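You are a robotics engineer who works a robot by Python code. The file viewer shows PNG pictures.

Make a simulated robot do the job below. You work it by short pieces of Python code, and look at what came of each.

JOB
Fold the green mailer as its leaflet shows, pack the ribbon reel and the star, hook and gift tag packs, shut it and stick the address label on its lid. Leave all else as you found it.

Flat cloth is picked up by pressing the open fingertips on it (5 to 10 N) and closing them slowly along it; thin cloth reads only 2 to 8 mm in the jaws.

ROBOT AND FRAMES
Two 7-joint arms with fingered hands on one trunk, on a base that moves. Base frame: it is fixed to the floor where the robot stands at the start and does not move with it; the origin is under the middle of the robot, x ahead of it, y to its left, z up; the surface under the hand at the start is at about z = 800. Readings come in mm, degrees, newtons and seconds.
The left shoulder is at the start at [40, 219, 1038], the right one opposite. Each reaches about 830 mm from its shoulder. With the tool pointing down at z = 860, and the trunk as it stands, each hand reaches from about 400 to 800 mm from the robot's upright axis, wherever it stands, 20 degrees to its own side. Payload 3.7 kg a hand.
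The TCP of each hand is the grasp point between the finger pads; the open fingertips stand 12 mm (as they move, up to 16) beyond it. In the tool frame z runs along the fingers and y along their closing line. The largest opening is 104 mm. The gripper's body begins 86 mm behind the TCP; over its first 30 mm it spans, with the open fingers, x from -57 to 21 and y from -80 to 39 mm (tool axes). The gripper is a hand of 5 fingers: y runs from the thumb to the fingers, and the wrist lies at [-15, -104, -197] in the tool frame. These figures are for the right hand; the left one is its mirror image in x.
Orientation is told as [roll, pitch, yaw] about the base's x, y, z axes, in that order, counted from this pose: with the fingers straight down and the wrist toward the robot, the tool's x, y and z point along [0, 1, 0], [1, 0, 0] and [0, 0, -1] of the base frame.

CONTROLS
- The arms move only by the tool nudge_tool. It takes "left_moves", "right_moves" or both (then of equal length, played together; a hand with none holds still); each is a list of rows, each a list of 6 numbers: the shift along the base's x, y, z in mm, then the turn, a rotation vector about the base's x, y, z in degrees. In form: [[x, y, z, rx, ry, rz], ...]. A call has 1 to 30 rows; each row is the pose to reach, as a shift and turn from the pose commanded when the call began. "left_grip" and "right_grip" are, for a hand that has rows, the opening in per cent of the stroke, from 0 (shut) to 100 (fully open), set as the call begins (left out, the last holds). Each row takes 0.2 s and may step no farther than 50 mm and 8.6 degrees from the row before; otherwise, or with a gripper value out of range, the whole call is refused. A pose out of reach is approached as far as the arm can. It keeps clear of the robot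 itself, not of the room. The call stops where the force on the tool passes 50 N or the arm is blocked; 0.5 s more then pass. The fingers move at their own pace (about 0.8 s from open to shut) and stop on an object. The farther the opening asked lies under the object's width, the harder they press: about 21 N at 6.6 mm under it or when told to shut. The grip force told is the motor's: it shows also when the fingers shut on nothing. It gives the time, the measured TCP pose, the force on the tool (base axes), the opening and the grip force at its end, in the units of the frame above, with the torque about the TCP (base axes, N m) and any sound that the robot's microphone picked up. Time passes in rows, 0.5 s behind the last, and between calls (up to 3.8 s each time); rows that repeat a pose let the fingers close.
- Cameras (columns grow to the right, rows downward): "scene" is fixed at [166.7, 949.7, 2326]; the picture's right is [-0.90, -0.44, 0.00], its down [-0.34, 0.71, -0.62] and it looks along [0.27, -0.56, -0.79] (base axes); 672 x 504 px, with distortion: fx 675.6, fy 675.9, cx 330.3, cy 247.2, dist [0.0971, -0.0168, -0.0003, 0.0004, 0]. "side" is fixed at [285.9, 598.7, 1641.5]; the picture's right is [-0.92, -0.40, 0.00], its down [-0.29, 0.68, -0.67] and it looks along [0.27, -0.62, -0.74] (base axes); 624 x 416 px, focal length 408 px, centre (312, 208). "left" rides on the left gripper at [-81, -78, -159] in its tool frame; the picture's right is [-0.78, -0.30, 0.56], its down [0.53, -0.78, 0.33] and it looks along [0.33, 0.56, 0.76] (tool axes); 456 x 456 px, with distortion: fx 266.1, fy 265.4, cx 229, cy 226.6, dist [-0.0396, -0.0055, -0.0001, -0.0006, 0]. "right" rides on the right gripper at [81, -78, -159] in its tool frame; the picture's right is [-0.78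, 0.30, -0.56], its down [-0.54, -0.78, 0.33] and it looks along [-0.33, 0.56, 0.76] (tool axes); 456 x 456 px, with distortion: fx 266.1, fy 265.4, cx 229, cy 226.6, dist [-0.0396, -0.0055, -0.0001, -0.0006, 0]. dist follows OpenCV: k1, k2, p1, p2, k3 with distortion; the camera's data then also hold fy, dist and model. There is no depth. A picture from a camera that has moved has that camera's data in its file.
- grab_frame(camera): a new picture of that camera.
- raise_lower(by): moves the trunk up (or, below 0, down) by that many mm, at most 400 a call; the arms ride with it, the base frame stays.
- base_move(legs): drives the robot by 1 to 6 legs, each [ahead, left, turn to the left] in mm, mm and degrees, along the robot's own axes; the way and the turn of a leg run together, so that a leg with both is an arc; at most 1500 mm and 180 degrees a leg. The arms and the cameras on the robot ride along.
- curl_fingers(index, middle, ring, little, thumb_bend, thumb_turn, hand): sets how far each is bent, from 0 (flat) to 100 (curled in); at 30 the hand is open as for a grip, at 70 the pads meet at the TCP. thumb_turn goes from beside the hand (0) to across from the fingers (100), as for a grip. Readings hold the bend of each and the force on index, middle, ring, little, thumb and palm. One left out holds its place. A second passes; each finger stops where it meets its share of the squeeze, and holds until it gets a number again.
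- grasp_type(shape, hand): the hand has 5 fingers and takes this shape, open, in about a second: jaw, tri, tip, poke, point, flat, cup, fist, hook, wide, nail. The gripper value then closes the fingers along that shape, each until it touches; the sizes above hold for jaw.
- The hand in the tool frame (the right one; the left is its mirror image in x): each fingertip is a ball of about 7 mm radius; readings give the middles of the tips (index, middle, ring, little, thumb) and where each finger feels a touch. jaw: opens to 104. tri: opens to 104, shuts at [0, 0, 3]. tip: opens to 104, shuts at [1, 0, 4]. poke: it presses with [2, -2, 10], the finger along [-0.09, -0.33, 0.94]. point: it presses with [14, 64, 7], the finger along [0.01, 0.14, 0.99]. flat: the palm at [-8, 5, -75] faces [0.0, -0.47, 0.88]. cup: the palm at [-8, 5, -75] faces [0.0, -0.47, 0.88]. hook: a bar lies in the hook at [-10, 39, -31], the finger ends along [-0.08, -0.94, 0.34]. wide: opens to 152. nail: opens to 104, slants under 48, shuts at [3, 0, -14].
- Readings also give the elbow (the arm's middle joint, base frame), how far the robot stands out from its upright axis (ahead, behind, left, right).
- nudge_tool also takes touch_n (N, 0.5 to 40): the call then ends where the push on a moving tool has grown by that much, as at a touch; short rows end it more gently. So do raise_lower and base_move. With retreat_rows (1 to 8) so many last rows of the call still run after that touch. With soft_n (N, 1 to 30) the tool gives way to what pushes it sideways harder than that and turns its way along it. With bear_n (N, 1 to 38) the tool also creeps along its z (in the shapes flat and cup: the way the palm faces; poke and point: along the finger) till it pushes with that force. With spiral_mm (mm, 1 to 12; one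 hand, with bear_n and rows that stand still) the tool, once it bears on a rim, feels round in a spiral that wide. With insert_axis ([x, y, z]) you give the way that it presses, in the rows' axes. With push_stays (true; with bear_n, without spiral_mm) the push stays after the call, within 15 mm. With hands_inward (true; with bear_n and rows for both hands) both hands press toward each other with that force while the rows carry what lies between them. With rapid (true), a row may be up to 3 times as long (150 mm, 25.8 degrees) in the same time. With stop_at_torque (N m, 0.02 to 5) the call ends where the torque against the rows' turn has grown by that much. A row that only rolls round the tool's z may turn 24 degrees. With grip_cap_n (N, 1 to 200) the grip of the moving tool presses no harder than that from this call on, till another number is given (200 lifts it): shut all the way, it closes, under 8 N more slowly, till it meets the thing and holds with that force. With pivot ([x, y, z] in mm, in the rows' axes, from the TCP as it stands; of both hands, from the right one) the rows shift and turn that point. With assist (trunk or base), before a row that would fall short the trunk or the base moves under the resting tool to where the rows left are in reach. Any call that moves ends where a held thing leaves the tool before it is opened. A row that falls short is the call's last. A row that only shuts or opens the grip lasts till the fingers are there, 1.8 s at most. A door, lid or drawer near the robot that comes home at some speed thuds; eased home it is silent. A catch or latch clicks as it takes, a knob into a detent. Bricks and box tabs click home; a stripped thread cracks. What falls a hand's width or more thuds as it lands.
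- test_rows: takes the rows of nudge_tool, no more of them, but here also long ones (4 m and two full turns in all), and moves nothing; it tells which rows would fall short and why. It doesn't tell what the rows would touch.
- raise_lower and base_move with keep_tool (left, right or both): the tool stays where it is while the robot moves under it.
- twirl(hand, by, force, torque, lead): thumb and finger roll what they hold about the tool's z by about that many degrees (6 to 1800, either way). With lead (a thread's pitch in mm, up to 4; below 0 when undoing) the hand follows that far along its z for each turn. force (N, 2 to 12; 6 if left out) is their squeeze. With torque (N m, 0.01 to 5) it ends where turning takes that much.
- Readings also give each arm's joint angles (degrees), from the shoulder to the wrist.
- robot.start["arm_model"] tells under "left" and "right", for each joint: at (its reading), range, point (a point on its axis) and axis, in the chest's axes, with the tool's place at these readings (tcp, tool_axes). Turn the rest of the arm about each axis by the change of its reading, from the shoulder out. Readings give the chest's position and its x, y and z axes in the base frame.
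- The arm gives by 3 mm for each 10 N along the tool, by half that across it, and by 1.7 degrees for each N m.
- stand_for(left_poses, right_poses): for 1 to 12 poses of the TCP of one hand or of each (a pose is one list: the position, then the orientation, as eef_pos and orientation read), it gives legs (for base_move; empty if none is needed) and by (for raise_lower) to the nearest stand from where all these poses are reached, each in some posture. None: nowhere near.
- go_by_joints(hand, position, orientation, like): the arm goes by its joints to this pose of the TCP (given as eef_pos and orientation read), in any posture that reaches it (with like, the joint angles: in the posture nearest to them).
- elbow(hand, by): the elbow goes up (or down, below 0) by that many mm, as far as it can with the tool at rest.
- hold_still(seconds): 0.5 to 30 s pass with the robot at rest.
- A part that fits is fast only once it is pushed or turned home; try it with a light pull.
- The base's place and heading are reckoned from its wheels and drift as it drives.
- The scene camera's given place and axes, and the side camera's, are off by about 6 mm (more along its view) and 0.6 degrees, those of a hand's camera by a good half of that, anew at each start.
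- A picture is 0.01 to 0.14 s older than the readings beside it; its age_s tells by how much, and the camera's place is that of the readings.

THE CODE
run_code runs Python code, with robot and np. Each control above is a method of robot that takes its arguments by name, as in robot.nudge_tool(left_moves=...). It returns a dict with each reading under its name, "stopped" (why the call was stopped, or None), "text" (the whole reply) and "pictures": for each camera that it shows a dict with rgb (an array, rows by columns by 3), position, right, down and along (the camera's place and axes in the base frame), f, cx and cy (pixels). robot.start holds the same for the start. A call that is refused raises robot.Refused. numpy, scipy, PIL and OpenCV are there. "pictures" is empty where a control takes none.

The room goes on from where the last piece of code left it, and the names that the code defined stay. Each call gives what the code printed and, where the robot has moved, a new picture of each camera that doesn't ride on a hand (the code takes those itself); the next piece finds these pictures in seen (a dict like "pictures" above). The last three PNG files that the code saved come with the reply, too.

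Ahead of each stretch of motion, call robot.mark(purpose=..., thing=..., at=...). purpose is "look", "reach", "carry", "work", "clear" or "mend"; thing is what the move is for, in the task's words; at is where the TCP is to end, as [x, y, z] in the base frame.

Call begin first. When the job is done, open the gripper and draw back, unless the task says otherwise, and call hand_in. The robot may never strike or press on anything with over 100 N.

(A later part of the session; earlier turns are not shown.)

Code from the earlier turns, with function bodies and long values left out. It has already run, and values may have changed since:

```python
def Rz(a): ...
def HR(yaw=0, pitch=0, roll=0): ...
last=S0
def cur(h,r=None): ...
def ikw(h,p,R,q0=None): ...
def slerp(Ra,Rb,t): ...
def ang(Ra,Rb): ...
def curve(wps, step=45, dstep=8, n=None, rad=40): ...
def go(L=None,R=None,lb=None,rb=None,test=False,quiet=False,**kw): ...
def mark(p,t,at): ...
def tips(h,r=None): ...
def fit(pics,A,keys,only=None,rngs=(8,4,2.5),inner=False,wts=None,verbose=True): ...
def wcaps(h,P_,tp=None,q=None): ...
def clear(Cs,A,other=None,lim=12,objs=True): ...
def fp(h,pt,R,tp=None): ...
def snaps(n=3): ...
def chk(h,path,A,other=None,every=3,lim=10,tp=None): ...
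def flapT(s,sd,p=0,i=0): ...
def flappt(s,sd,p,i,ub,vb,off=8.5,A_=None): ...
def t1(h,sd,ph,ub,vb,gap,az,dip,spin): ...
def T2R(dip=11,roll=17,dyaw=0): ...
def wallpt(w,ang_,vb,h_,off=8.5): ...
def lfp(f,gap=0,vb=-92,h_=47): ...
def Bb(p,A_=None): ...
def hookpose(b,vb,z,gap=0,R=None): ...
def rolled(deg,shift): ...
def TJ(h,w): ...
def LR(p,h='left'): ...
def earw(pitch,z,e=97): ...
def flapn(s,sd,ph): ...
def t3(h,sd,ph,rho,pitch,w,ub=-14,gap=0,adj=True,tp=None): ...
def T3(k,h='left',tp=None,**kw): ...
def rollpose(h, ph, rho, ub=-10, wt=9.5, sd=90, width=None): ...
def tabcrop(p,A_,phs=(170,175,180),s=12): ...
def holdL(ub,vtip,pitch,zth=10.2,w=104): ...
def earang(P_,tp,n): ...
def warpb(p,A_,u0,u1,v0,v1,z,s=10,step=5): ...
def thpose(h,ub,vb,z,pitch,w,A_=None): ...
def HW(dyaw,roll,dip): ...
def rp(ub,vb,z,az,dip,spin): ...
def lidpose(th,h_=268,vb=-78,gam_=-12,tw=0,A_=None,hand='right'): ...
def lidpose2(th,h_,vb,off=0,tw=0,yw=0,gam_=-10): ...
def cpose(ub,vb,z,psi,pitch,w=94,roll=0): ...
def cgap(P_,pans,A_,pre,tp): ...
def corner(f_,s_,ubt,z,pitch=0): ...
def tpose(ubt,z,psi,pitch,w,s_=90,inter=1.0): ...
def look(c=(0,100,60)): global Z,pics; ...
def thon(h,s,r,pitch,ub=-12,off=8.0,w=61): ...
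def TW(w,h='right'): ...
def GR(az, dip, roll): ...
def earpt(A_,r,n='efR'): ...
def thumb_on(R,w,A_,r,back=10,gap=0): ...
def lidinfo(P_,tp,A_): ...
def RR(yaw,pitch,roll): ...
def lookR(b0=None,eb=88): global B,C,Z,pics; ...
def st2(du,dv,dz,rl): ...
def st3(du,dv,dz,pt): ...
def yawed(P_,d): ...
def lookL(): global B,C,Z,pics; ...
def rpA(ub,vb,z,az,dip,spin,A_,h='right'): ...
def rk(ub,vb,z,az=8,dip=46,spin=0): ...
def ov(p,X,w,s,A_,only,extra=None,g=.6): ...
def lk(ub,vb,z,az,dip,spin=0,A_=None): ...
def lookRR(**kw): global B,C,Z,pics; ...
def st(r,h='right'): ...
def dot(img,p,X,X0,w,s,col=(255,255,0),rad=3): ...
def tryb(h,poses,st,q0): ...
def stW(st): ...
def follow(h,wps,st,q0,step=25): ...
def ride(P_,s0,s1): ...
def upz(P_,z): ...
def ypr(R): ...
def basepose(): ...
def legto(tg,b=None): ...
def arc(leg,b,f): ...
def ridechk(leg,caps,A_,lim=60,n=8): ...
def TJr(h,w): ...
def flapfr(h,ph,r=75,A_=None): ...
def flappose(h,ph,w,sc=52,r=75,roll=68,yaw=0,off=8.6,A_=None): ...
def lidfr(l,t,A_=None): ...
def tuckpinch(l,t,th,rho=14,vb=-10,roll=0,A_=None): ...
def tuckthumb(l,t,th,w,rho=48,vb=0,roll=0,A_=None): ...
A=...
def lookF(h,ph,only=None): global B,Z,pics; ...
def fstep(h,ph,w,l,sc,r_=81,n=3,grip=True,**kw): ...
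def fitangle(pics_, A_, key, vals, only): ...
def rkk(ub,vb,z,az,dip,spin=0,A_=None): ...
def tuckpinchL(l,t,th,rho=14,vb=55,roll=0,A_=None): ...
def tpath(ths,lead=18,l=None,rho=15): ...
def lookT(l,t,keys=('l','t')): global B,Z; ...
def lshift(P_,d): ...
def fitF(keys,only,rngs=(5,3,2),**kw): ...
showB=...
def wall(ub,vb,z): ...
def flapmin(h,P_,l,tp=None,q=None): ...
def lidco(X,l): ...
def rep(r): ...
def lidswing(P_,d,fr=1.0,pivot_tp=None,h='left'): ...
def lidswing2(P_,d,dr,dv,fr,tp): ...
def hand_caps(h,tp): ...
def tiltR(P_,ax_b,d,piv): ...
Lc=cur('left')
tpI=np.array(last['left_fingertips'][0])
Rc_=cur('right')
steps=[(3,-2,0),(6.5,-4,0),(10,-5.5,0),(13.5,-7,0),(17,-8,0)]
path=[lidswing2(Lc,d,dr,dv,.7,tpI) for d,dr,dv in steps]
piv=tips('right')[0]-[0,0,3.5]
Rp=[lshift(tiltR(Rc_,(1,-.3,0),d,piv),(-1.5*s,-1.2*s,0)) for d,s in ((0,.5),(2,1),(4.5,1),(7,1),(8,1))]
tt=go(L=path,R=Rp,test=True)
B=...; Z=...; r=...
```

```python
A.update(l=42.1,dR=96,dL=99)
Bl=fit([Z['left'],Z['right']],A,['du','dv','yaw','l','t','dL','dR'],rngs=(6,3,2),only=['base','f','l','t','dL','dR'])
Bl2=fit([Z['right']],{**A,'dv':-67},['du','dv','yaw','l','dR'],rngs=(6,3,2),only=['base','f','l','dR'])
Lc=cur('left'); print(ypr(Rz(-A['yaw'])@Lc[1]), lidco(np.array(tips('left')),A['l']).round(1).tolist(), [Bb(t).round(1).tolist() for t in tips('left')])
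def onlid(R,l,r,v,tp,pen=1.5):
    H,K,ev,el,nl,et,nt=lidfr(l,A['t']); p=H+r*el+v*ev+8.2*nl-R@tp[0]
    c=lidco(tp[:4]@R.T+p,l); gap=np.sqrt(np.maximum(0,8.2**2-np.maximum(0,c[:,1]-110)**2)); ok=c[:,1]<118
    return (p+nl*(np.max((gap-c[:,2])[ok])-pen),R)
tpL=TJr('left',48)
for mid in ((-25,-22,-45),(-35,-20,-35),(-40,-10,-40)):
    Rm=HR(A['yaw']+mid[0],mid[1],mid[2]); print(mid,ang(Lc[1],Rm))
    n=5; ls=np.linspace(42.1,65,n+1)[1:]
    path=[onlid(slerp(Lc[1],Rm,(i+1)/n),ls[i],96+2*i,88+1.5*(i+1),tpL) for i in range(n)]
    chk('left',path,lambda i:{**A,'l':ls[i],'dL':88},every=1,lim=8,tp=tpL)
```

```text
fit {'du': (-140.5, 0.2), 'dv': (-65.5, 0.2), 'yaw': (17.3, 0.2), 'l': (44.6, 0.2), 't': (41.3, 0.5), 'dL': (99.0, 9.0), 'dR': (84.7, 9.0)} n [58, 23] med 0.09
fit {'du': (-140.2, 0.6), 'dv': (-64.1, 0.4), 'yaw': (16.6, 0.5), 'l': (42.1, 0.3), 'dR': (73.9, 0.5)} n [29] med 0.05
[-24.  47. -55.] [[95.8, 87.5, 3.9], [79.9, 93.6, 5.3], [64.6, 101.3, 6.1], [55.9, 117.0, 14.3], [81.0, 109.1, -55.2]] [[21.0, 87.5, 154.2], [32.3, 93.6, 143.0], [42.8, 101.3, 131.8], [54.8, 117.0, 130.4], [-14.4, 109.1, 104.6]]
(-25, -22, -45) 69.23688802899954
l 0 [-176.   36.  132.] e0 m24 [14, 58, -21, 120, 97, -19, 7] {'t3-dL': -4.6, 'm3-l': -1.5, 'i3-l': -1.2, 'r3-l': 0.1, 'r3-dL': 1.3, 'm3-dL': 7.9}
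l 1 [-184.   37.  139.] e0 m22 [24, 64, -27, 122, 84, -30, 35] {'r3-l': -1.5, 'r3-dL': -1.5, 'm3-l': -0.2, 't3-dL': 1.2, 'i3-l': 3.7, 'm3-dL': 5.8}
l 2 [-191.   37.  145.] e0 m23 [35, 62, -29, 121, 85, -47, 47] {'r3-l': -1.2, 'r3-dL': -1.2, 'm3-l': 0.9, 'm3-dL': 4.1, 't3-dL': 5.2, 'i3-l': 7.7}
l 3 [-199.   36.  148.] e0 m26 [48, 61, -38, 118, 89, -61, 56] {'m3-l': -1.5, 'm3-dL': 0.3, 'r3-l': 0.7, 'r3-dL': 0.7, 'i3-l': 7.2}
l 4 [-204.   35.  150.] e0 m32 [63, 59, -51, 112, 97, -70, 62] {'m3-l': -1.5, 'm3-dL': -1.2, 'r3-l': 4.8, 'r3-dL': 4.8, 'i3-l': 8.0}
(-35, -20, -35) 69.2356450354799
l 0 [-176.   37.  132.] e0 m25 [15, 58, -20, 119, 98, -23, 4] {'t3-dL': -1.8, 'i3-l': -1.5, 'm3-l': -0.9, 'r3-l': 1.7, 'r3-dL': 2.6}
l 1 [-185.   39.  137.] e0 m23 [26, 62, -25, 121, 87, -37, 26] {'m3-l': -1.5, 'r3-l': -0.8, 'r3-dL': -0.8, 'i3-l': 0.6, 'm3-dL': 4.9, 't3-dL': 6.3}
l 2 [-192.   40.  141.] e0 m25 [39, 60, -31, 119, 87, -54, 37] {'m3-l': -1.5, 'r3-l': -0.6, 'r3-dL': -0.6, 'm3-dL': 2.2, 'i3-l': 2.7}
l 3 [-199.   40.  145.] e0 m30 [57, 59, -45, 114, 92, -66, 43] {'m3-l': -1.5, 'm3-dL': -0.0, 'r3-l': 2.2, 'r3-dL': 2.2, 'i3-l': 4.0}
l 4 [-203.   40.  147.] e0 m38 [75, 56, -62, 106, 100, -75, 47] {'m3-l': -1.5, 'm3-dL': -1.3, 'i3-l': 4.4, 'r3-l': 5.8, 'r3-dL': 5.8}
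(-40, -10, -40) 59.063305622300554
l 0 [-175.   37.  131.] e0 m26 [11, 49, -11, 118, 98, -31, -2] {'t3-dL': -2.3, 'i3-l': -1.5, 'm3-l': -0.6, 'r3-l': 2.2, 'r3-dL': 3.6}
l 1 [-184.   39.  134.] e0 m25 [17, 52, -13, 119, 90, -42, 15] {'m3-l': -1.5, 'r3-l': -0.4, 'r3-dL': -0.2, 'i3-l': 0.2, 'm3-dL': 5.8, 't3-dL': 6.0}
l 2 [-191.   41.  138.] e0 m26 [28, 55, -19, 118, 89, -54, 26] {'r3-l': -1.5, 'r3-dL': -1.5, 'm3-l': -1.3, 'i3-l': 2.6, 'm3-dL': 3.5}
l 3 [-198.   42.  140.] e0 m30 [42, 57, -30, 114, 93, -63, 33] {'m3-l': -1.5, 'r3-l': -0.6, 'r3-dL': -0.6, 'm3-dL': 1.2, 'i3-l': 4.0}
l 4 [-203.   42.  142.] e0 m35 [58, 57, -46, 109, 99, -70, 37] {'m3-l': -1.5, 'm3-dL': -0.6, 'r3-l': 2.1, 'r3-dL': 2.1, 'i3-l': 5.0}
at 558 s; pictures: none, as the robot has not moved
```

```python
A.update(du=-140.8,dv=-65.2,yaw=17.5,l=43.5,t=42)
def tuckL(l,t,psi,th,roll,w,rho=48,vb=-35,off=8.6):
    H,K,ev,el,nl,et,nt=lidfr(l,t); R=HR(A['yaw']+psi,th,roll)
    return fp('left',K+rho*et+off*nt+vb*ev,R,TJr('left',w)[4])
RC=wcaps('right',cur('right'),q=last['right_joint angles'])
print([(n,Bb(a).round().tolist()) for n,a,b,r_ in RC if n in('cam','wrist','cuff','t1')])
seq=[(48,42,54),(50,70,51),(53,95,48),(56,107,46),(64,107,46),(69,104,46)]
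for psi,th,roll,w,vb in ((-10,20,0,70,-35),(-15,22,-15,70,-35),(-15,22,-15,70,-50),(-20,25,-20,70,-50)):
    print(psi,th,roll,w,vb); q=np.array([45,50,-30,95,90,-50,40.])
    for l,t,rho in seq:
        P_=tuckL(l,t,psi,th,roll,w,rho,vb); q,e,m,_=ikw('left',*P_,q)
        print('  ',l,t,P_[0].round(),'e%.0f m%.0f'%(e,m),q.round().astype(int).tolist(),clear(wcaps('left',P_,tp=TJr('left',w),q=q),{**A,'l':l,'t':t,'dL':88},RC,lim=20))
```

```text
[('t1', [-38.0, -160.0, 143.0]), ('cuff', [-64.0, -200.0, 151.0]), ('wrist', [-137.0, -243.0, 176.0]), ('cam', [-155.0, -139.0, 182.0]), ('cam', [-155.0, -139.0, 182.0])]
-10 20 0 70 -35
   48 42 [-171. -119.  211.] e0 m23 [120, 12, -102, 116, 61, -92, 111] {'t3-t': 0.2, 't2-t': 17.5}
   50 70 [-170. -118.  180.] e0 m22 [116, 11, -104, 117, 56, -93, 114] {'t3-t': 0.2, 'i3-l': 19.3}
   53 95 [-161. -115.  156.] e0 m21 [110, 12, -104, 116, 50, -94, 113] {'t3-t': 0.2, 'i3-l': 13.6, 'm3-l': 15.2, 'r3-l': 19.4}
   56 107 [-155. -113.  144.] e0 m21 [107, 13, -104, 115, 47, -94, 112] {'t3-t': 0.2, 'i3-l': 13.2, 'm3-l': 14.8, 't2-t': 17.9, 'r3-l': 19.1}
   64 107 [-160. -115.  123.] e0 m19 [103, 12, -105, 116, 44, -96, 113] {'t3-t': 0.2, 'i3-l': 6.0, 'm3-l': 7.2, 'r3-l': 11.6, 't2-t': 15.7, 't3-f': 19.2}
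   69 104 [-164. -116.  110.] e0 m18 [101, 12, -105, 116, 42, -97, 114] {'t3-t': 0.2, 'i3-l': 0.7, 'm3-l': 1.7, 't3-f': 6.1, 'r3-l': 6.1, 't2-t': 15.1, 'i2-l': 15.6}
-15 22 -15 70 -35
   48 42 [-172. -121.  212.] e0 m19 [102, 25, -88, 125, 42, -88, 105] {'t3-t': 0.2, 't2-t': 16.6}
   50 70 [-171. -121.  181.] e0 m18 [97, 25, -89, 126, 36, -89, 106] {'t3-t': 0.2}
   53 95 [-161. -118.  157.] e0 m19 [89, 26, -87, 125, 30, -89, 102] {'t3-t': 0.2, 'i3-l': 14.6, 'm3-l': 15.0, 'r3-l': 17.8, 't2-t': 19.3}
   56 107 [-155. -116.  145.] e0 m20 [84, 26, -85, 124, 27, -89, 100] {'t3-t': 0.2, 'i3-l': 14.6, 'm3-l': 14.6, 't2-t': 16.4, 'r3-l': 17.2}
   64 107 [-160. -118.  124.] e0 m19 [78, 26, -84, 125, 22, -90, 98] {'t3-t': 0.2, 'm3-l': 7.1, 'i3-l': 8.1, 'r3-l': 9.2, 't2-t': 14.3, 'l3-l': 16.9, 't1-l': 17.7}
   69 104 [-164. -119.  111.] e0 m19 [73, 25, -82, 125, 18, -91, 96] {'t3-t': 0.2, 'm3-l': 1.6, 'i3-l': 3.2, 'r3-l': 3.3, 't3-f': 6.1, 'l3-l': 11.0, 't2-t': 13.8}
-15 22 -15 70 -50
   48 42 [-167. -136.  212.] e0 m21 [102, 22, -88, 123, 42, -88, 106] {'t3-t': 0.2, 't2-t': 16.6}
   50 70 [-166. -135.  181.] e0 m20 [97, 22, -90, 124, 36, -89, 106] {'t3-t': 0.2}
   53 95 [-157. -132.  157.] e0 m21 [89, 23, -88, 123, 30, -89, 103] {'t3-t': 0.2, 'i3-l': 14.6, 'm3-l': 15.0, 'r3-l': 17.8, 't2-t': 19.3}
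   56 107 [-151. -130.  145.] e0 m22 [85, 23, -86, 122, 27, -89, 100] {'t3-t': 0.2, 'i3-l': 14.6, 'm3-l': 14.6, 't2-t': 16.4, 'r3-l': 17.2}
   64 107 [-156. -132.  124.] e0 m22 [79, 23, -84, 122, 22, -90, 98] {'t3-t': 0.2, 'm3-l': 7.1, 'i3-l': 8.1, 'r3-l': 9.2, 't2-t': 14.3, 'l3-l': 16.9, 't1-l': 17.7}
   69 104 [-160. -133.  111.] e0 m21 [74, 22, -82, 123, 18, -91, 96] {'t3-t': 0.2, 'm3-l': 1.6, 'i3-l': 3.2, 'r3-l': 3.3, 't3-f': 6.1, 'l3-l': 11.0, 't2-t': 13.8}
-20 25 -20 70 -50
   48 42 [-168. -139.  214.] e0 m18 [88, 27, -77, 126, 33, -85, 96] {'t3-t': 0.2, 't2-t': 15.4}
   50 70 [-167. -138.  183.] e0 m17 [83, 27, -79, 127, 27, -84, 96] {'t3-t': 0.2, 't2-t': 19.3}
   53 95 [-157. -135.  159.] e0 m19 [76, 27, -77, 125, 22, -82, 92] {'t3-t': 0.2, 'i3-l': 15.4, 'm3-l': 16.0, 't2-t': 18.0, 'r3-l': 19.0}
   56 107 [-152. -134.  147.] e0 m20 [71, 27, -74, 124, 19, -81, 89] {'t3-t': 0.2, 't2-t': 15.3, 'i3-l': 15.7, 'm3-l': 15.8, 'r3-l': 18.5}
   64 107 [-157. -135.  126.] e0 m19 [64, 26, -72, 125, 14, -82, 86] {'t3-t': 0.2, 'm3-l': 8.9, 'i3-l': 10.1, 'r3-l': 10.7, 't2-t': 13.3, 't1-l': 15.5, 't1-t': 15.5}
   69 104 [-161. -136.  113.] e0 m19 [59, 25, -69, 125, 10, -82, 83] {'t3-t': 0.2, 'm3-l': 3.8, 'r3-l': 5.0, 'i3-l': 5.7, 't3-f': 6.1, 'l3-l': 12.1, 't2-t': 12.8}
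at 558 s; pictures: none, as the robot has not moved
```

```python
Lc=cur('left'); tpL=TJr('left',48)
Rm=HR(A['yaw']-35,28,-35); n=6; ls=np.linspace(43.5,65,n+1)[1:]
p1=[onlid(slerp(Lc[1],Rm,(i+1)/n),ls[i],96+1*i,88+1.2*(i+1),tpL,pen=2.5) for i in range(n)]
chk('left',p1,lambda i:{**A,'l':ls[i],'dL':88},every=1,lim=8,tp=tpL)
print([Bb(t).round().tolist() for t in tpL@p1[-1][1].T+p1[-1][0]])
for psi,th,roll,w,vb in ((-25,24,-15,70,-35),(-35,24,-15,70,-30),(-30,28,-20,70,-35)):
    print(psi,th,roll,w,vb); q=np.array([45,50,-30,95,90,-50,40.]); PP=[]
    for l,t,rho in seq:
        P_=tuckL(l,t,psi,th,roll,w,rho,vb); q,e,m,_=ikw('left',*P_,q); PP.append(P_)
        if l in(48,56,69): print('  ',l,t,P_[0].round(),'e%.0f m%.0f'%(e,m),q.round().astype(int).tolist(),clear(wcaps('left',P_,tp=TJr('left',w),q=q),{**A,'l':l,'t':t,'dL':88},None,lim=16),clear(wcaps('left',P_,tp=TJr('left',w),q=q),None,RC,lim=50,objs=False))
    print(go(L=p1+[(p1[-1][0]+[0,0,110],p1[-1][1]),(PP[0][0]+[0,0,30],PP[0][1])]+PP,test=True)[:400])
```

```text
l 0 [-172.   35.  127.] e0 m27 [5, 36, -3, 117, 97, -35, -15] {'t3-dL': -7.6, 'i3-l': -2.5, 'm3-l': -0.3, 'r3-l': 3.3, 'r3-dL': 4.8}
l 1 [-179.   36.  125.] e0 m24 [5, 35, 0, 120, 89, -41, -7] {'t3-dL': -3.5, 'i3-l': -2.5, 'm3-l': -1.4, 'r3-l': 1.4, 'r3-dL': 2.1, 'm3-dL': 7.1}
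l 2 [-185.   36.  123.] e0 m22 [5, 37, -1, 122, 83, -43, -1] {'i3-l': -2.5, 'm3-l': -2.4, 'r3-l': -0.3, 'r3-dL': -0.2, 't3-dL': 0.4, 'm3-dL': 5.0}
l 3 [-190.   37.  121.] e0 m20 [6, 40, -2, 124, 79, -44, 6] {'m3-l': -2.5, 'i3-l': -1.6, 'r3-l': -0.9, 'r3-dL': -0.9, 'm3-dL': 3.3, 't3-dL': 4.3}
l 4 [-195.   38.  119.] e0 m19 [8, 44, -4, 125, 76, -45, 12] {'m3-l': -2.5, 'i3-l': -0.8, 'r3-l': -0.8, 'r3-dL': -0.8, 'm3-dL': 1.8, 't3-dL': 7.9}
l 5 [-200.   39.  116.] e0 m17 [10, 49, -7, 127, 73, -46, 18] {'m3-l': -2.5, 'i3-l': -0.0, 'r3-l': 0.1, 'r3-dL': 0.1, 'm3-dL': 0.3}
[[-6.0, 95.0, 131.0], [5.0, 104.0, 123.0], [17.0, 115.0, 118.0], [28.0, 131.0, 119.0], [-48.0, 131.0, 100.0]]
-25 24 -15 70 -35
   48 42 [-173. -128.  213.] e0 m17 [92, 29, -79, 127, 38, -82, 92] {'t3-t': 0.2} {}
   56 107 [-156. -123.  146.] e0 m19 [76, 30, -77, 125, 24, -80, 86] {'t3-t': 0.2, 'i3-l': 12.9, 'm3-l': 14.4, 't2-t': 15.2} {'i3-OTHER': 31.3, 'i2-OTHER': 35.2, 'm3-OTHER': 45.1, 'm2-OTHER': 45.7}
   69 104 [-165. -126.  113.] e0 m18 [65, 28, -74, 126, 16, -81, 82] {'t3-t': 0.2, 'm3-l': 2.6, 'i3-l': 3.1, 'r3-l': 5.4, 't3-f': 6.1, 't2-t': 12.6, 'l3-l': 14.2} {'i3-OTHER': 32.4, 'i2-OTHER': 35.8, 'm3-OTHER': 42.0, 'm2-OTHER': 42.2, 'i1-OTHER': 44.9}
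every row is in reach
left fingertips at the last pose, as now bent (base frame): [[425.0, -57.0, 923.0], [431.0, -42.0, 918.0], [435.0, -26.0, 915.0], [441.0, -9.0, 924.0], [374.0, -26.0, 896.0]]
-35 24 -15 70 -30
   48 42 [-175. -130.  213.] e0 m18 [84, 32, -71, 126, 41, -74, 77] {'t3-t': 0.2} {}
   56 107 [-159. -124.  146.] e0 m20 [71, 33, -71, 124, 30, -69, 74] {'t3-t': 0.2, 'i3-l': 8.4, 'm3-l': 11.3, 't2-t': 13.3} {'i3-OTHER': 26.4, 'i2-OTHER': 30.1, 'm2-OTHER': 36.3, 'm3-OTHER': 36.7, 'i1-OTHER': 47.7}
   69 104 [-168. -127.  113.] e0 m19 [62, 32, -69, 125, 23, -69, 72] {'i3-l': 0.2, 't3-t': 0.2, 'm3-l': 0.5, 'r3-l': 4.4, 't3-f': 6.1, 't2-t': 10.6, 't1-l': 11.9} {'i3-OTHER': 31.0, 'i2-OTHER': 33.1, 'm2-OTHER': 34.4, 'm3-OTHER': 35.4, 'i1-OTHER': 41.9, 'm1-OTHER': 45.2, 'r3-OTHER': 47.5}
every row is in reach
left fingertips at the last pose, as now bent (base frame): [[417.0, -62.0, 923.0], [426.0, -48.0, 918.0], [433.0, -33.0, 915.0], [442.0, -17.0, 924.0], [373.0, -23.0, 896.0]]
-30 28 -20 70 -35
   48 42 [-174. -131.  216.] e0 m15 [77, 32, -67, 129, 32, -76, 81] {'t3-t': 0.2, 't2-t': 14.6} {}
   56 107 [-158. -126.  149.] e0 m17 [63, 33, -66, 127, 21, -69, 76] {'t3-t': 0.2, 't2-t': 13.7, 'i3-l': 14.0, 'm3-l': 15.7} {'i3-OTHER': 27.9, 'i2-OTHER': 34.8, 'm3-OTHER': 38.9, 'm2-OTHER': 41.3}
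   69 104 [-167. -128.  115.] e0 m17 [53, 31, -63, 127, 14, -69, 72] {'t3-t': 0.2, 'm3-l': 5.3, 't3-f': 6.1, 'i3-l': 6.1, 'r3-l': 7.6, 't2-t': 11.3, 't1-l': 12.0} {'i3-OTHER': 31.8, 'i2-OTHER': 35.7, 'm3-OTHER': 37.9, 'm2-OTHER': 38.9, 'i1-OTHER': 47.3, 'r3-OTHER': 49.7}
every row is in reach
left fingertips at the last pose, as now bent (base frame): [[419.0, -61.0, 928.0], [427.0, -47.0, 922.0], [433.0, -32.0, 917.0], [441.0, -15.0, 925.0], [373.0, -27.0, 897.0]]
at 558 s; pictures: scene, side
```

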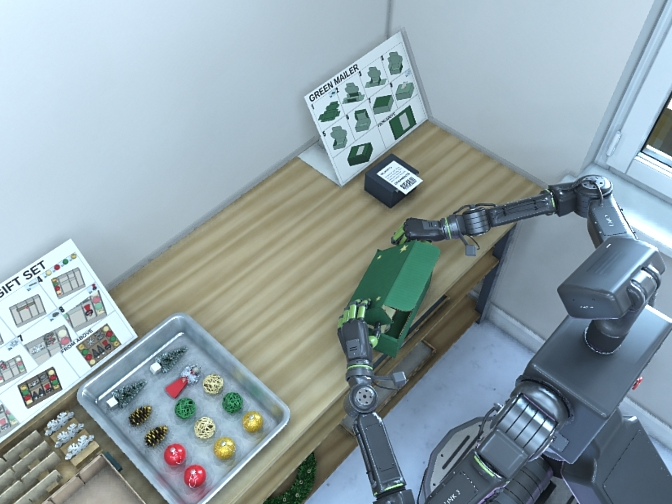

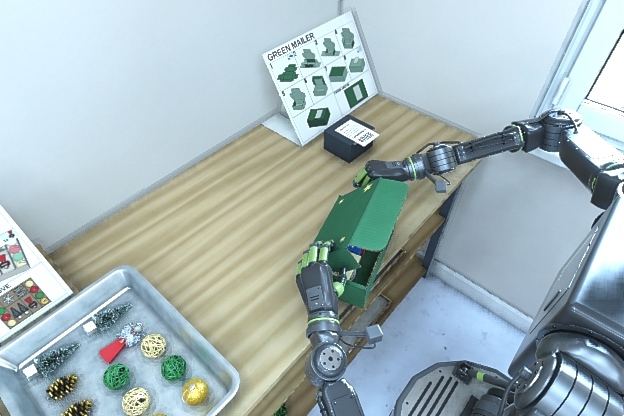

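```python
p1=[onlid(slerp(Lc[1],Rm,(i+1)/n),ls[i],96+1*i,88+.4*(i+1),tpL,pen=2.5) for i in range(n)]
print(clear(wcaps('left',p1[-1],tp=tpL),{**A,'l':65,'dL':88},lim=12))
mark('work','green mailer: swing the lid down with both dust flaps inside',p1[-1][0])
r=go(L=p1,quiet=True,touch_n=7)
rep(r); print(r['right_touch'],r['left_touch'])
Z=snaps(3)
B=fitF(['du','dv','yaw','l','t'],['base','f','b','l','t'],l=65)
showB({**B,'dR':96,'dL':88})
```

```text
{'m3-l': -2.5, 'r3-l': -1.9, 'r3-dL': -1.9, 'i3-l': -0.0, 'm3-dL': 4.3, 't3-dL': 6.5}
560.1 stopped in row 5 (left hand): the held thing left the tool; the commanded pose is now the measured one L [-15.9 107.1 120.4] [0.5, 1.1, 0.0, 0.0, 0.0, 0.1] [ 0.3 -1.   1.7] | anchor [  30.8 -117.    84.1] [-0.1 -0.4  3.8] 4.0
[[1.4, -0.2, 7.7], None, None, None, None] [[-6.0, 26.2, 6.7], [10.7, 25.8, 7.3], None, None, None]
fit {'du': (-139.4, 0.4), 'dv': (-64.8, 1.0), 'yaw': (19.3, 0.2), 'l': (56.6, 0.2), 't': (40.7, 2.0)} n [64, 77] med 0.05
at 560 s; pictures: scene, side, a.png, b.png
```

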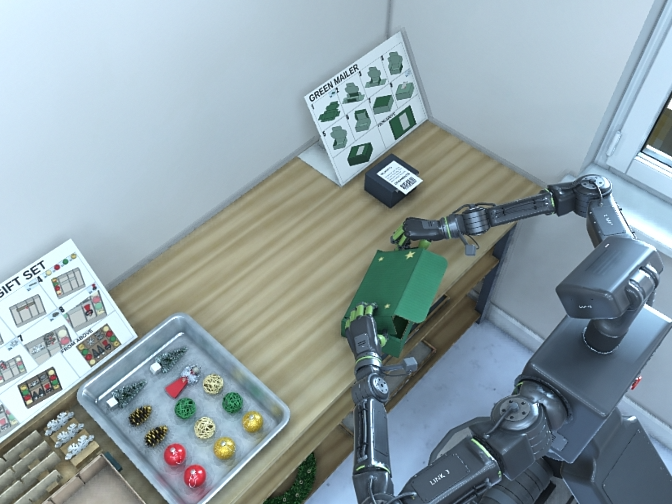

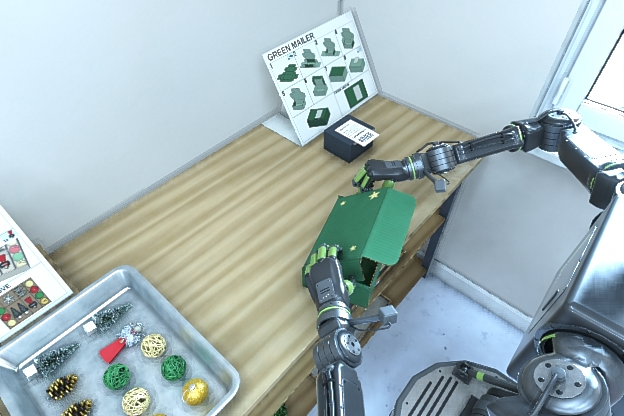

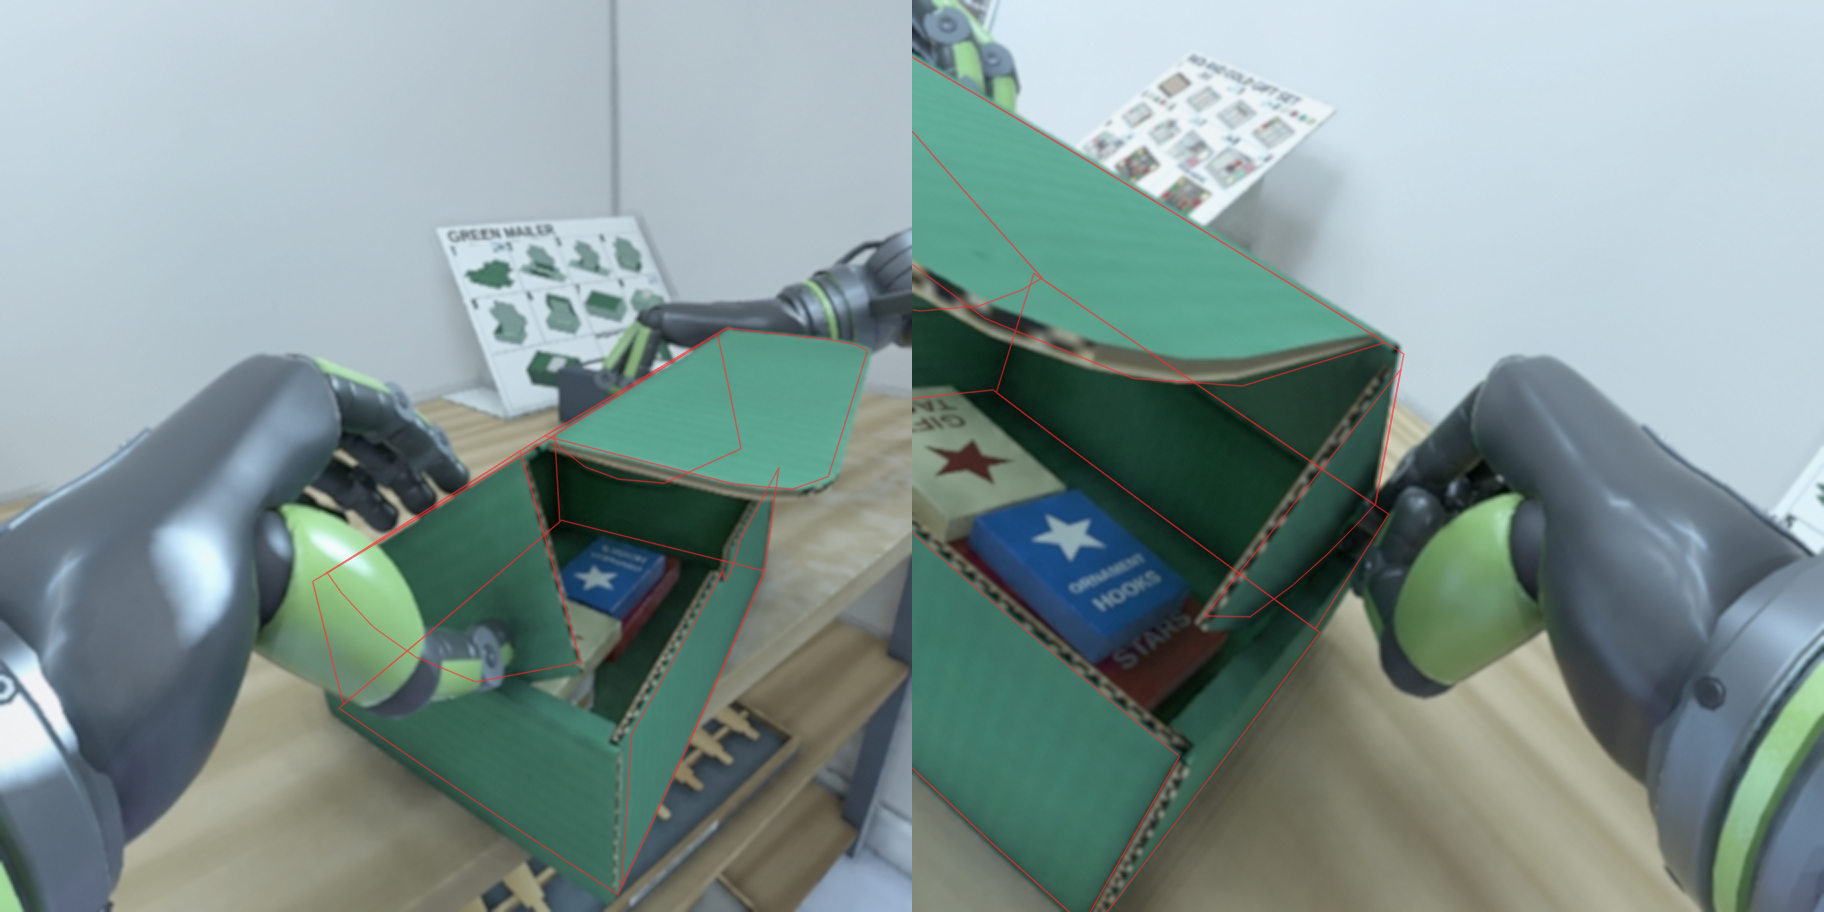

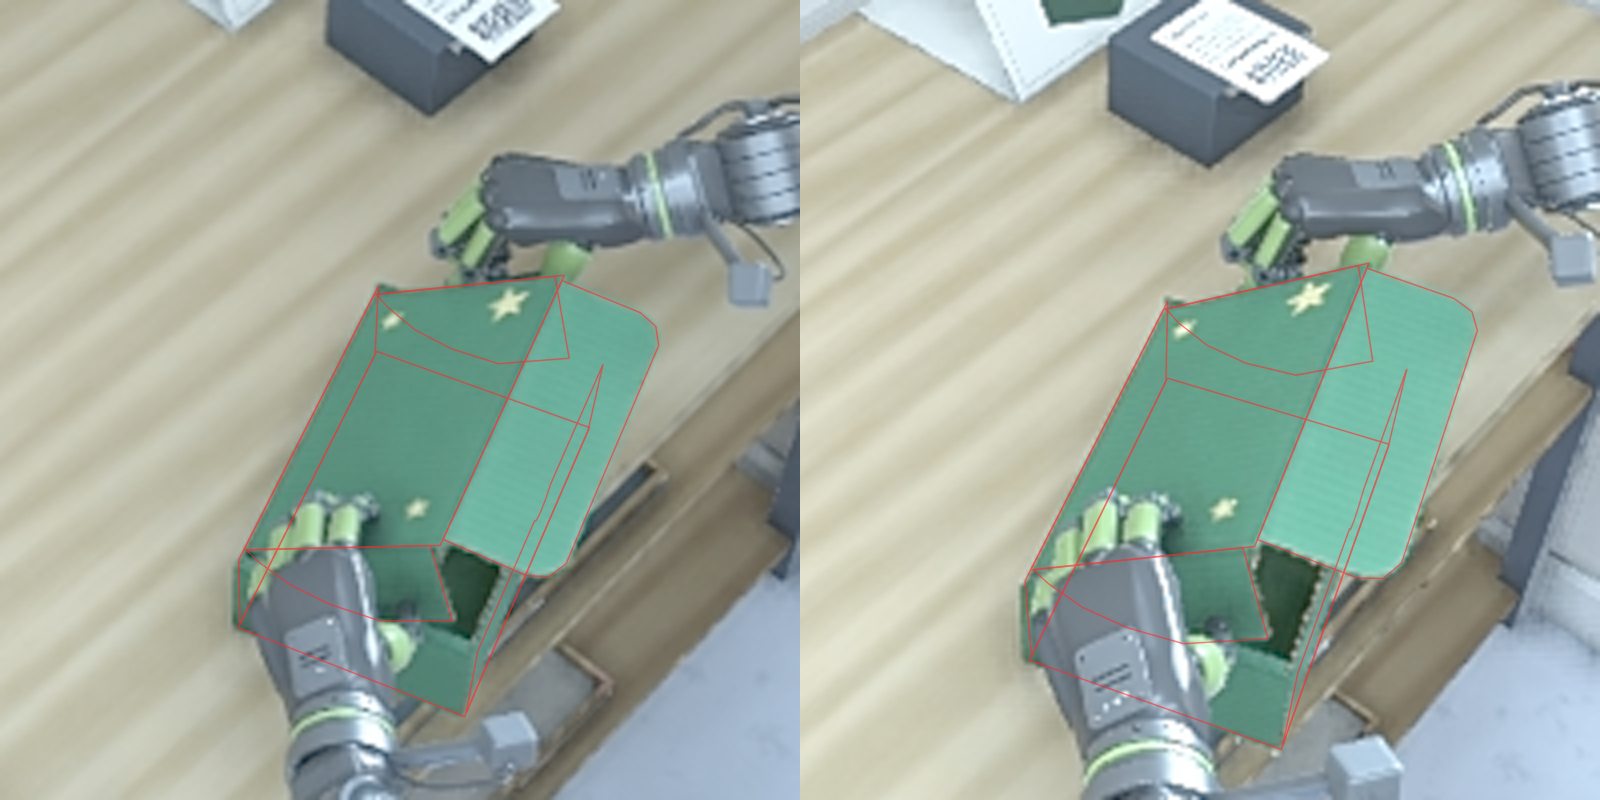

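```python
Bl=fit([Z['left'],Z['right']],{**B,'dR':96,'dL':88},['du','dv','yaw','l','t'],rngs=(5,3,2),only=['base','f','l','t'])
A.update(du=(B['du']+Bl['du'])/2,dv=(B['dv']+Bl['dv'])/2,yaw=(B['yaw']+Bl['yaw'])/2,l=(B['l']+Bl['l'])/2,t=41,dL=88,dR=97)
print({k:round(A[k],1) for k in('du','dv','yaw','l')},Bb(tips('right')[0]).round(1),lidco(np.array(tips('left')),A['l']).round(1).tolist())
Lc=cur('left'); tpL=np.array(last['left_fingertips'])
Rm=HR(A['yaw']-35,28,-35)
pa=[onlid(slerp(Lc[1],Rm,s),l,97,89,tpL,pen=2) for s,l in ((.25,A['l']+1.5),(.6,A['l']+5),(1,64.5))]
TK=dict(psi=-30,th=22,roll=-15,w=70,vb=-40)
hov=tuckL(44,41,rho=54,off=30,**TK); print(Bb(hov[0]).round())
up1=lshift(pa[-1],(8,4,70)); up2=(lshift(pa[-1],(-5,-10,135))[0],slerp(pa[-1][1],hov[1],.4))
pb=curve([pa[-1],up1,up2,hov],step=30,rad=45)
for P_ in pa+pb:
    # lid follows the fingers up to 38 deg
    l=65
    while l>38 and min([v for k,v in clear(wcaps('left',P_,tp=tpL),{**A,'l':l},lim=1,objs=False).items() if k[0] in 'imr' and k.endswith('-l')]+[9])>0: l-=1
    q,e,m,_=ikw('left',*P_)
    print(Bb(P_[0]).round(),l,'m%.0f'%m,clear(wcaps('left',P_,tp=tpL,q=q),{**A,'l':l},lim=10),clear(wcaps('left',P_,tp=TJr('left',70)),{**A,'l':50},lim=6))
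print(go(L=pa+pb,test=True)[:40])
```

```text
fit {'du': (-145.4, 0.3), 'dv': (-67.2, 0.4), 'yaw': (20.1, 0.2), 'l': (56.2, 0.1), 't': (40.7, 0.8)} n [52, 25] med 0.28
{'du': -144.4, 'dv': -67.7, 'yaw': 19.7, 'l': 56.4} [  30.5 -117.    84.1] [[92.7, 90.1, 8.5], [77.1, 95.2, 8.4], [63.1, 104.9, 10.9], [53.8, 119.2, 18.8], [101.2, 122.1, -45.3]]
[-39. -59. 245.]
[-14. 108. 120.] 59 m18 {'m3-l': -0.4, 'i3-l': 0.5, 'r3-l': 1.5, 't3-dL': 1.9, 'r3-dL': 2.9, 'm3-dL': 9.1} {'i3-l': -5.7, 'm3-l': -4.4, 'r3-l': -0.7, 'r3-dL': 4.3, 't3-dL': 5.8}
[-18. 109. 117.] 62 m16 {'m3-l': -1.1, 'r3-l': 0.2, 'i3-l': 0.6, 'r3-dL': 1.3, 't3-dL': 3.0, 'm3-dL': 8.2} {'i3-l': -8.2, 'm3-l': -6.8, 'r3-l': -5.9, 'r3-dL': 1.2, 'i2-l': 1.5, 'l3-l': 4.1, 'l3-dL': 4.1}
[-21. 109. 115.] 65 m9 {'m3-l': -1.3, 'r3-l': -0.5, 'r3-dL': 0.1, 'i3-l': 1.2, 't3-dL': 4.1, 'm3-dL': 7.5} {'i3-l': -7.4, 'r3-l': -7.1, 'm3-l': -7.0, 'i2-l': -2.9, 'r3-dL': -1.2, 'l3-l': 1.6, 'l3-dL': 1.6}
[-18. 111. 143.] 50 m1 {'i3-l': -1.0, 'm3-l': 0.4, 'r3-l': 4.6, 'r3-dL': 4.7, 't3-dL': 5.5, 'm3-dL': 6.9} {}
[-15. 111. 172.] 40 m1 {'i3-l': -1.3, 'm3-l': 2.6, 't3-dL': 6.6, 'm3-dL': 7.6, 'r3-l': 9.0, 'r3-dL': 9.0} {}
[-17. 109. 200.] 38 m1 {} {}
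[-21. 103. 227.] 38 m1 {'t3-t': 4.0} {}
[-26.  82. 245.] 38 m1 {'t3-t': 9.8} {}
[-30.  55. 249.] 38 m1 {} {}
[-32.  26. 248.] 38 m1 {} {}
[-34.  -2. 247.] 38 m1 {} {}
[-37. -30. 246.] 38 m1 {'t3-t': 9.8} {}
[-39. -59. 245.] 38 m1 {'t3-t': 8.7} {}
left hand would fall short: row 5, 6, 7,
at 560 s; pictures: scene, side
```

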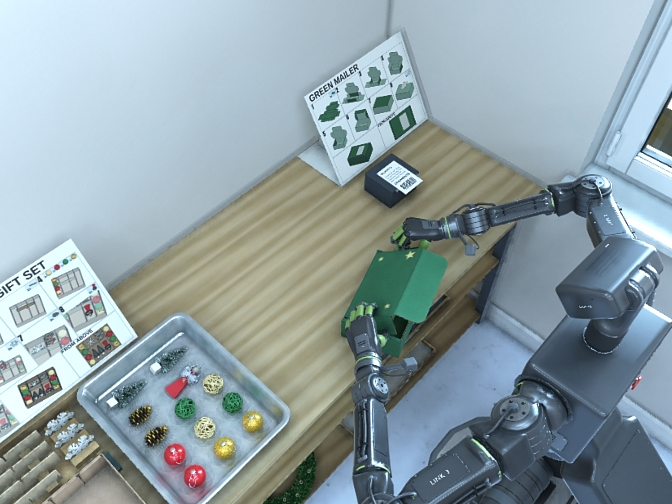

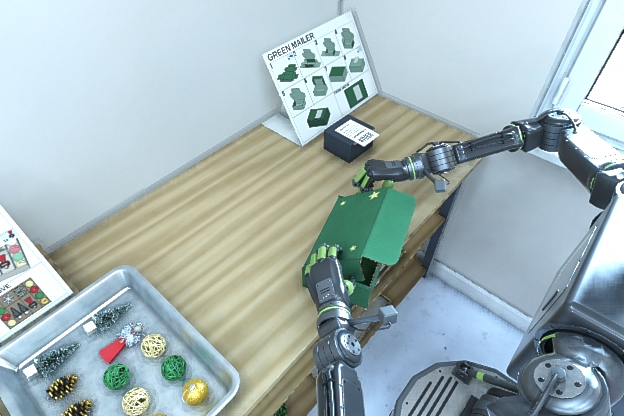

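```python
print(last['left_joint angles'],ypr(Rz(-A['yaw'])@Lc[1]))
Rm=HR(A['yaw']-36,24,-38)
pa=[onlid(slerp(Lc[1],Rm,s),l,97,89,tpL,pen=2) for s,l in ((.25,A['l']+1.5),(.6,A['l']+5),(1,64.5))]
TK=dict(psi=-30,th=18,roll=-15,w=70,vb=-40)
hov=tuckL(44,41,rho=54,off=32,**TK)
up1=(lshift(pa[-1],(16,2,70))[0],HR(A['yaw']-38,10,-34)); up2=(lshift(pa[-1],(14,-14,128))[0],HR(A['yaw']-38,4,-26))
pb=curve([pa[-1],up1,up2,hov],step=32,rad=45)
q=last['left_joint angles']
for P_ in pa+pb:
    l=65
    while l>38 and min([v for k,v in clear(wcaps('left',P_,tp=tpL),{**A,'l':l},lim=1,objs=False).items() if k[0] in 'imr' and k.endswith('-l')]+[9])>0: l-=1
    q,e,m,_=ikw('left',*P_,q)
    print(Bb(P_[0]).round(),l,'m%.0f'%m,q.round().astype(int).tolist(),clear(wcaps('left',P_,tp=tpL,q=q),{**A,'l':l},lim=10),clear(wcaps('left',P_,tp=TJr('left',70)),{**A,'l':48},lim=6))
PP=[tuckL(l,t,rho=rho,**TK) for l,t,rho in seq]
print(go(L=pa+pb+PP,test=True)[:300])
```

```text
[60.9, 76.0, -79.6, 124.5, 120.9, 2.2, -13.6] [-35.  34. -41.]
[-14. 108. 121.] 59 m18 [89, 75, -109, 126, 120, 6, -7] {'m3-l': -0.4, 'i3-l': 0.8, 'r3-l': 1.3, 't3-dL': 2.4, 'r3-dL': 2.9, 'm3-dL': 9.2} {'i3-l': -7.6, 'm3-l': -7.3, 'r3-l': -3.3, 'i2-l': 3.2, 'r3-dL': 3.3, 'l3-l': 5.7, 'l3-dL': 5.7}
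[-18. 109. 119.] 62 m18 [106, 73, -127, 126, 129, 7, -12] {'m3-l': -1.1, 'r3-l': -0.3, 'r3-dL': 1.1, 'i3-l': 1.3, 't3-dL': 4.2, 'm3-dL': 8.4, 'l3-l': 9.6} {'i3-l': -8.1, 'r3-l': -7.6, 'm3-l': -7.5, 'i2-l': -1.1, 'r3-dL': 0.9, 'l3-l': 1.2, 'l3-dL': 1.2}
[-21. 110. 118.] 65 m6 [120, 69, -141, 127, 133, 7, -10] {'r3-l': -1.4, 'm3-l': -1.3, 'r3-dL': -0.3, 'i3-l': 2.3, 't3-dL': 6.0, 'm3-dL': 7.9, 'l3-l': 8.9} {'r3-l': -7.1, 'i3-l': -6.8, 'm3-l': -6.4, 'i2-l': -5.0, 'l3-l': -1.6, 'l3-dL': -1.6, 'r3-dL': -0.9}
[-14. 111. 148.] 48 m1 [139, 62, -146, 126, 117, 1, 19] {'i3-l': -1.6, 'm3-l': -1.3, 'r3-l': 2.4, 'r3-dL': 2.9, 'm3-dL': 7.4, 't3-dL': 8.1} {'i3-l': 5.9}
[ -8. 110. 178.] 38 m22 [83, 71, -76, 122, 91, -38, 41] {'i3-l': 0.6, 'm3-l': 3.1, 'r3-l': 8.9, 'r3-dL': 9.2} {}
[ -6. 106. 209.] 38 m25 [80, 64, -63, 119, 91, -54, 44] {} {}
[ -8.  91. 236.] 38 m27 [86, 58, -63, 117, 89, -64, 50] {} {}
[-13.  63. 245.] 38 m26 [92, 53, -67, 118, 82, -66, 58] {} {}
[-19.  32. 245.] 38 m25 [95, 48, -71, 119, 74, -67, 66] {} {}
[-25.   2. 245.] 38 m24 [98, 42, -75, 120, 67, -69, 74] {} {}
[-32. -29. 245.] 38 m25 [100, 35, -78, 119, 60, -72, 81] {} {}
[-38. -59. 245.] 38 m26 [102, 28, -81, 118, 54, -75, 87] {} {}
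left hand would fall short: row 4, 5, 6, 7, 8, 9, 10, 11, 12, 13, 14, 15, 16, 17, 18 (row 4: joint 3, 5 at its end (1 is at the shoulder); short by 11.0 mm and 2.0 degrees; another posture of the arm reaches the last pose; with assist the robot looks for a place from which the rows are in reach)
lef
at 560 s; pictures: scene, side
```

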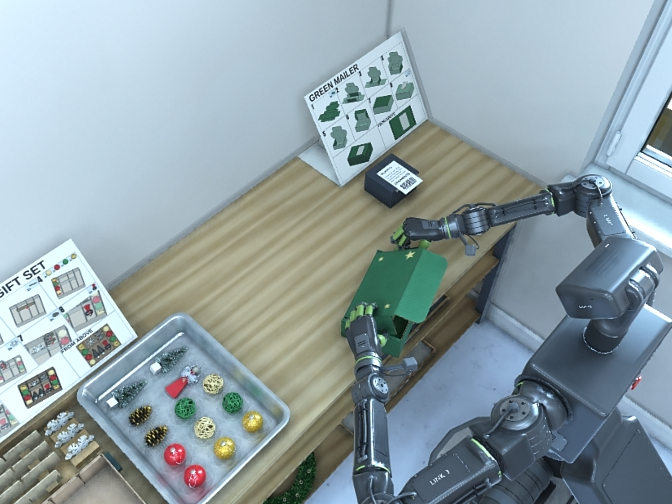

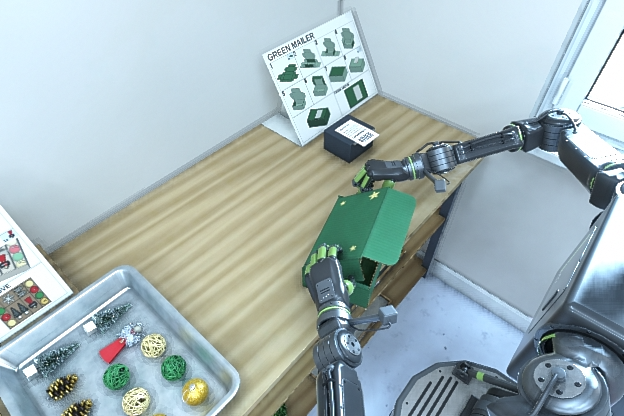

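```python
def mkpath(m,u1,u2,TK):
    Rm=HR(A['yaw']+m[0],m[1],m[2])
    pa=[onlid(slerp(Lc[1],Rm,s),l,97,89,tpL,pen=2) for s,l in ((.25,A['l']+1.5),(.6,A['l']+5),(1,64.5))]
    hov=tuckL(44,41,rho=54,off=32,**TK)
    up1=(lshift(pa[-1],(16,2,70))[0],HR(A['yaw']+u1[0],u1[1],u1[2])); up2=(lshift(pa[-1],(14,-14,128))[0],HR(A['yaw']+u2[0],u2[1],u2[2]))
    pb=curve([pa[-1],up1,up2,hov],step=32,rad=45)
    return pa,pb,[tuckL(l,t,rho=rho,**TK) for l,t,rho in seq]
for m,u1,u2 in [((-33,30,-25),(-32,16,-15),(-32,8,-12)),((-28,26,-30),(-26,10,-20),(-28,5,-15)),((-40,30,-25),(-42,16,-15),(-38,8,-12)),((-30,34,-41),(-26,20,-25),(-28,8,-15)),((-35,34,-25),(-35,25,-10),(-32,12,-10))]:
    pa,pb,PP=mkpath(m,u1,u2,TK); q=last['left_joint angles']; qs=[]
    for P_ in pa+pb[:3]:
        q,e,mm,_=ikw('left',*P_,q); qs.append(q.round().astype(int).tolist())
    print(m,u1,u2,go(L=pa+pb+PP,test=True).split('\n')[0][:160]); print('   ',qs[::2], clear(wcaps('left',pa[-1],tp=tpL),{**A,'l':64.5},lim=8))
```

```text
(-33, 30, -25) (-32, 16, -15) (-32, 8, -12) left hand would fall short: row 4, 5, 6, 7, 8, 9, 10, 11, 12, 13, 14, 15, 16, 17, 18 (row 4: joint 3, 5 at its end (1 is at the shoulder); short by 29.0 mm and 
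    [[97, 75, -119, 128, 136, 12, -25], [123, 65, -145, 137, 163, 31, -47], [166, 37, -146, 143, 163, 25, -24]] {'m3-l': -2.0, 'i3-l': -1.6, 'r3-l': 0.9, 'r3-dL': 0.9, 't3-dL': 2.7, 'm3-dL': 5.1}
(-28, 26, -30) (-26, 10, -20) (-28, 5, -15) left hand would fall short: row 4, 5, 6, 7, 8, 9, 10, 11, 12, 13, 14, 15, 16, 17, 18 (row 4: joint 3, 5 at its end (1 is at the shoulder); short by 29.0 mm and 
    [[99, 74, -120, 128, 138, 12, -25], [127, 63, -146, 137, 163, 31, -40], [167, 34, -146, 143, 163, 21, -13]] {'m3-l': -2.0, 'r3-l': -0.7, 'r3-dL': -0.7, 't3-dL': -0.3, 'i3-l': 0.2, 'm3-dL': 4.9}
(-40, 30, -25) (-42, 16, -15) (-38, 8, -12) left hand would fall short: row 4, 5, 6, 7, 8, 9, 10, 11, 12, 13, 14, 15, 16, 17, 18 (row 4: joint 3, 5 at its end (1 is at the shoulder); short by 24.0 mm and 
    [[93, 75, -115, 127, 129, 9, -19], [123, 67, -145, 132, 155, 18, -42], [163, 44, -146, 138, 163, 12, -29]] {'i3-l': -2.0, 'm3-l': -1.9, 'r3-l': 1.6, 'r3-dL': 1.8, 'm3-dL': 6.5, 't3-dL': 7.5}
(-30, 34, -41) (-26, 20, -25) (-28, 8, -15) left hand would fall short: row 5, 6, 7, 8, 9, 10, 11, 12, 13, 14, 15, 16, 17, 18, 19 (row 5: joint 3, 5 at its end (1 is at the shoulder); short by 15.0 mm and
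    [[78, 76, -100, 126, 119, 8, -10], [81, 76, -106, 129, 134, 15, -25], [144, 60, -146, 138, 163, 26, -37]] {'t3-dL': -2.1, 'm3-l': -2.0, 'r3-l': -2.0, 'r3-dL': -0.7, 'i3-l': 0.6, 't3-pL': 5.6, 't3-sL': 6.0}
(-35, 34, -25) (-35, 25, -10) (-32, 12, -10) left hand would fall short: row 4, 5, 6, 7, 8, 9, 10, 11, 12, 13, 14, 15, 16, 17, 18 (row 4: joint 3, 5 at its end (1 is at the shoulder); short by 16.0 mm and 
    [[92, 75, -114, 128, 133, 11, -24], [105, 72, -128, 136, 161, 27, -55], [160, 45, -146, 143, 163, 37, -41]] {'i3-l': -2.0, 'm3-l': -1.8, 'r3-l': 1.5, 'r3-dL': 1.5, 't3-dL': 2.6, 't3-sL': 4.6, 't3-pL': 4.6}
at 560 s; pictures: scene, side
```

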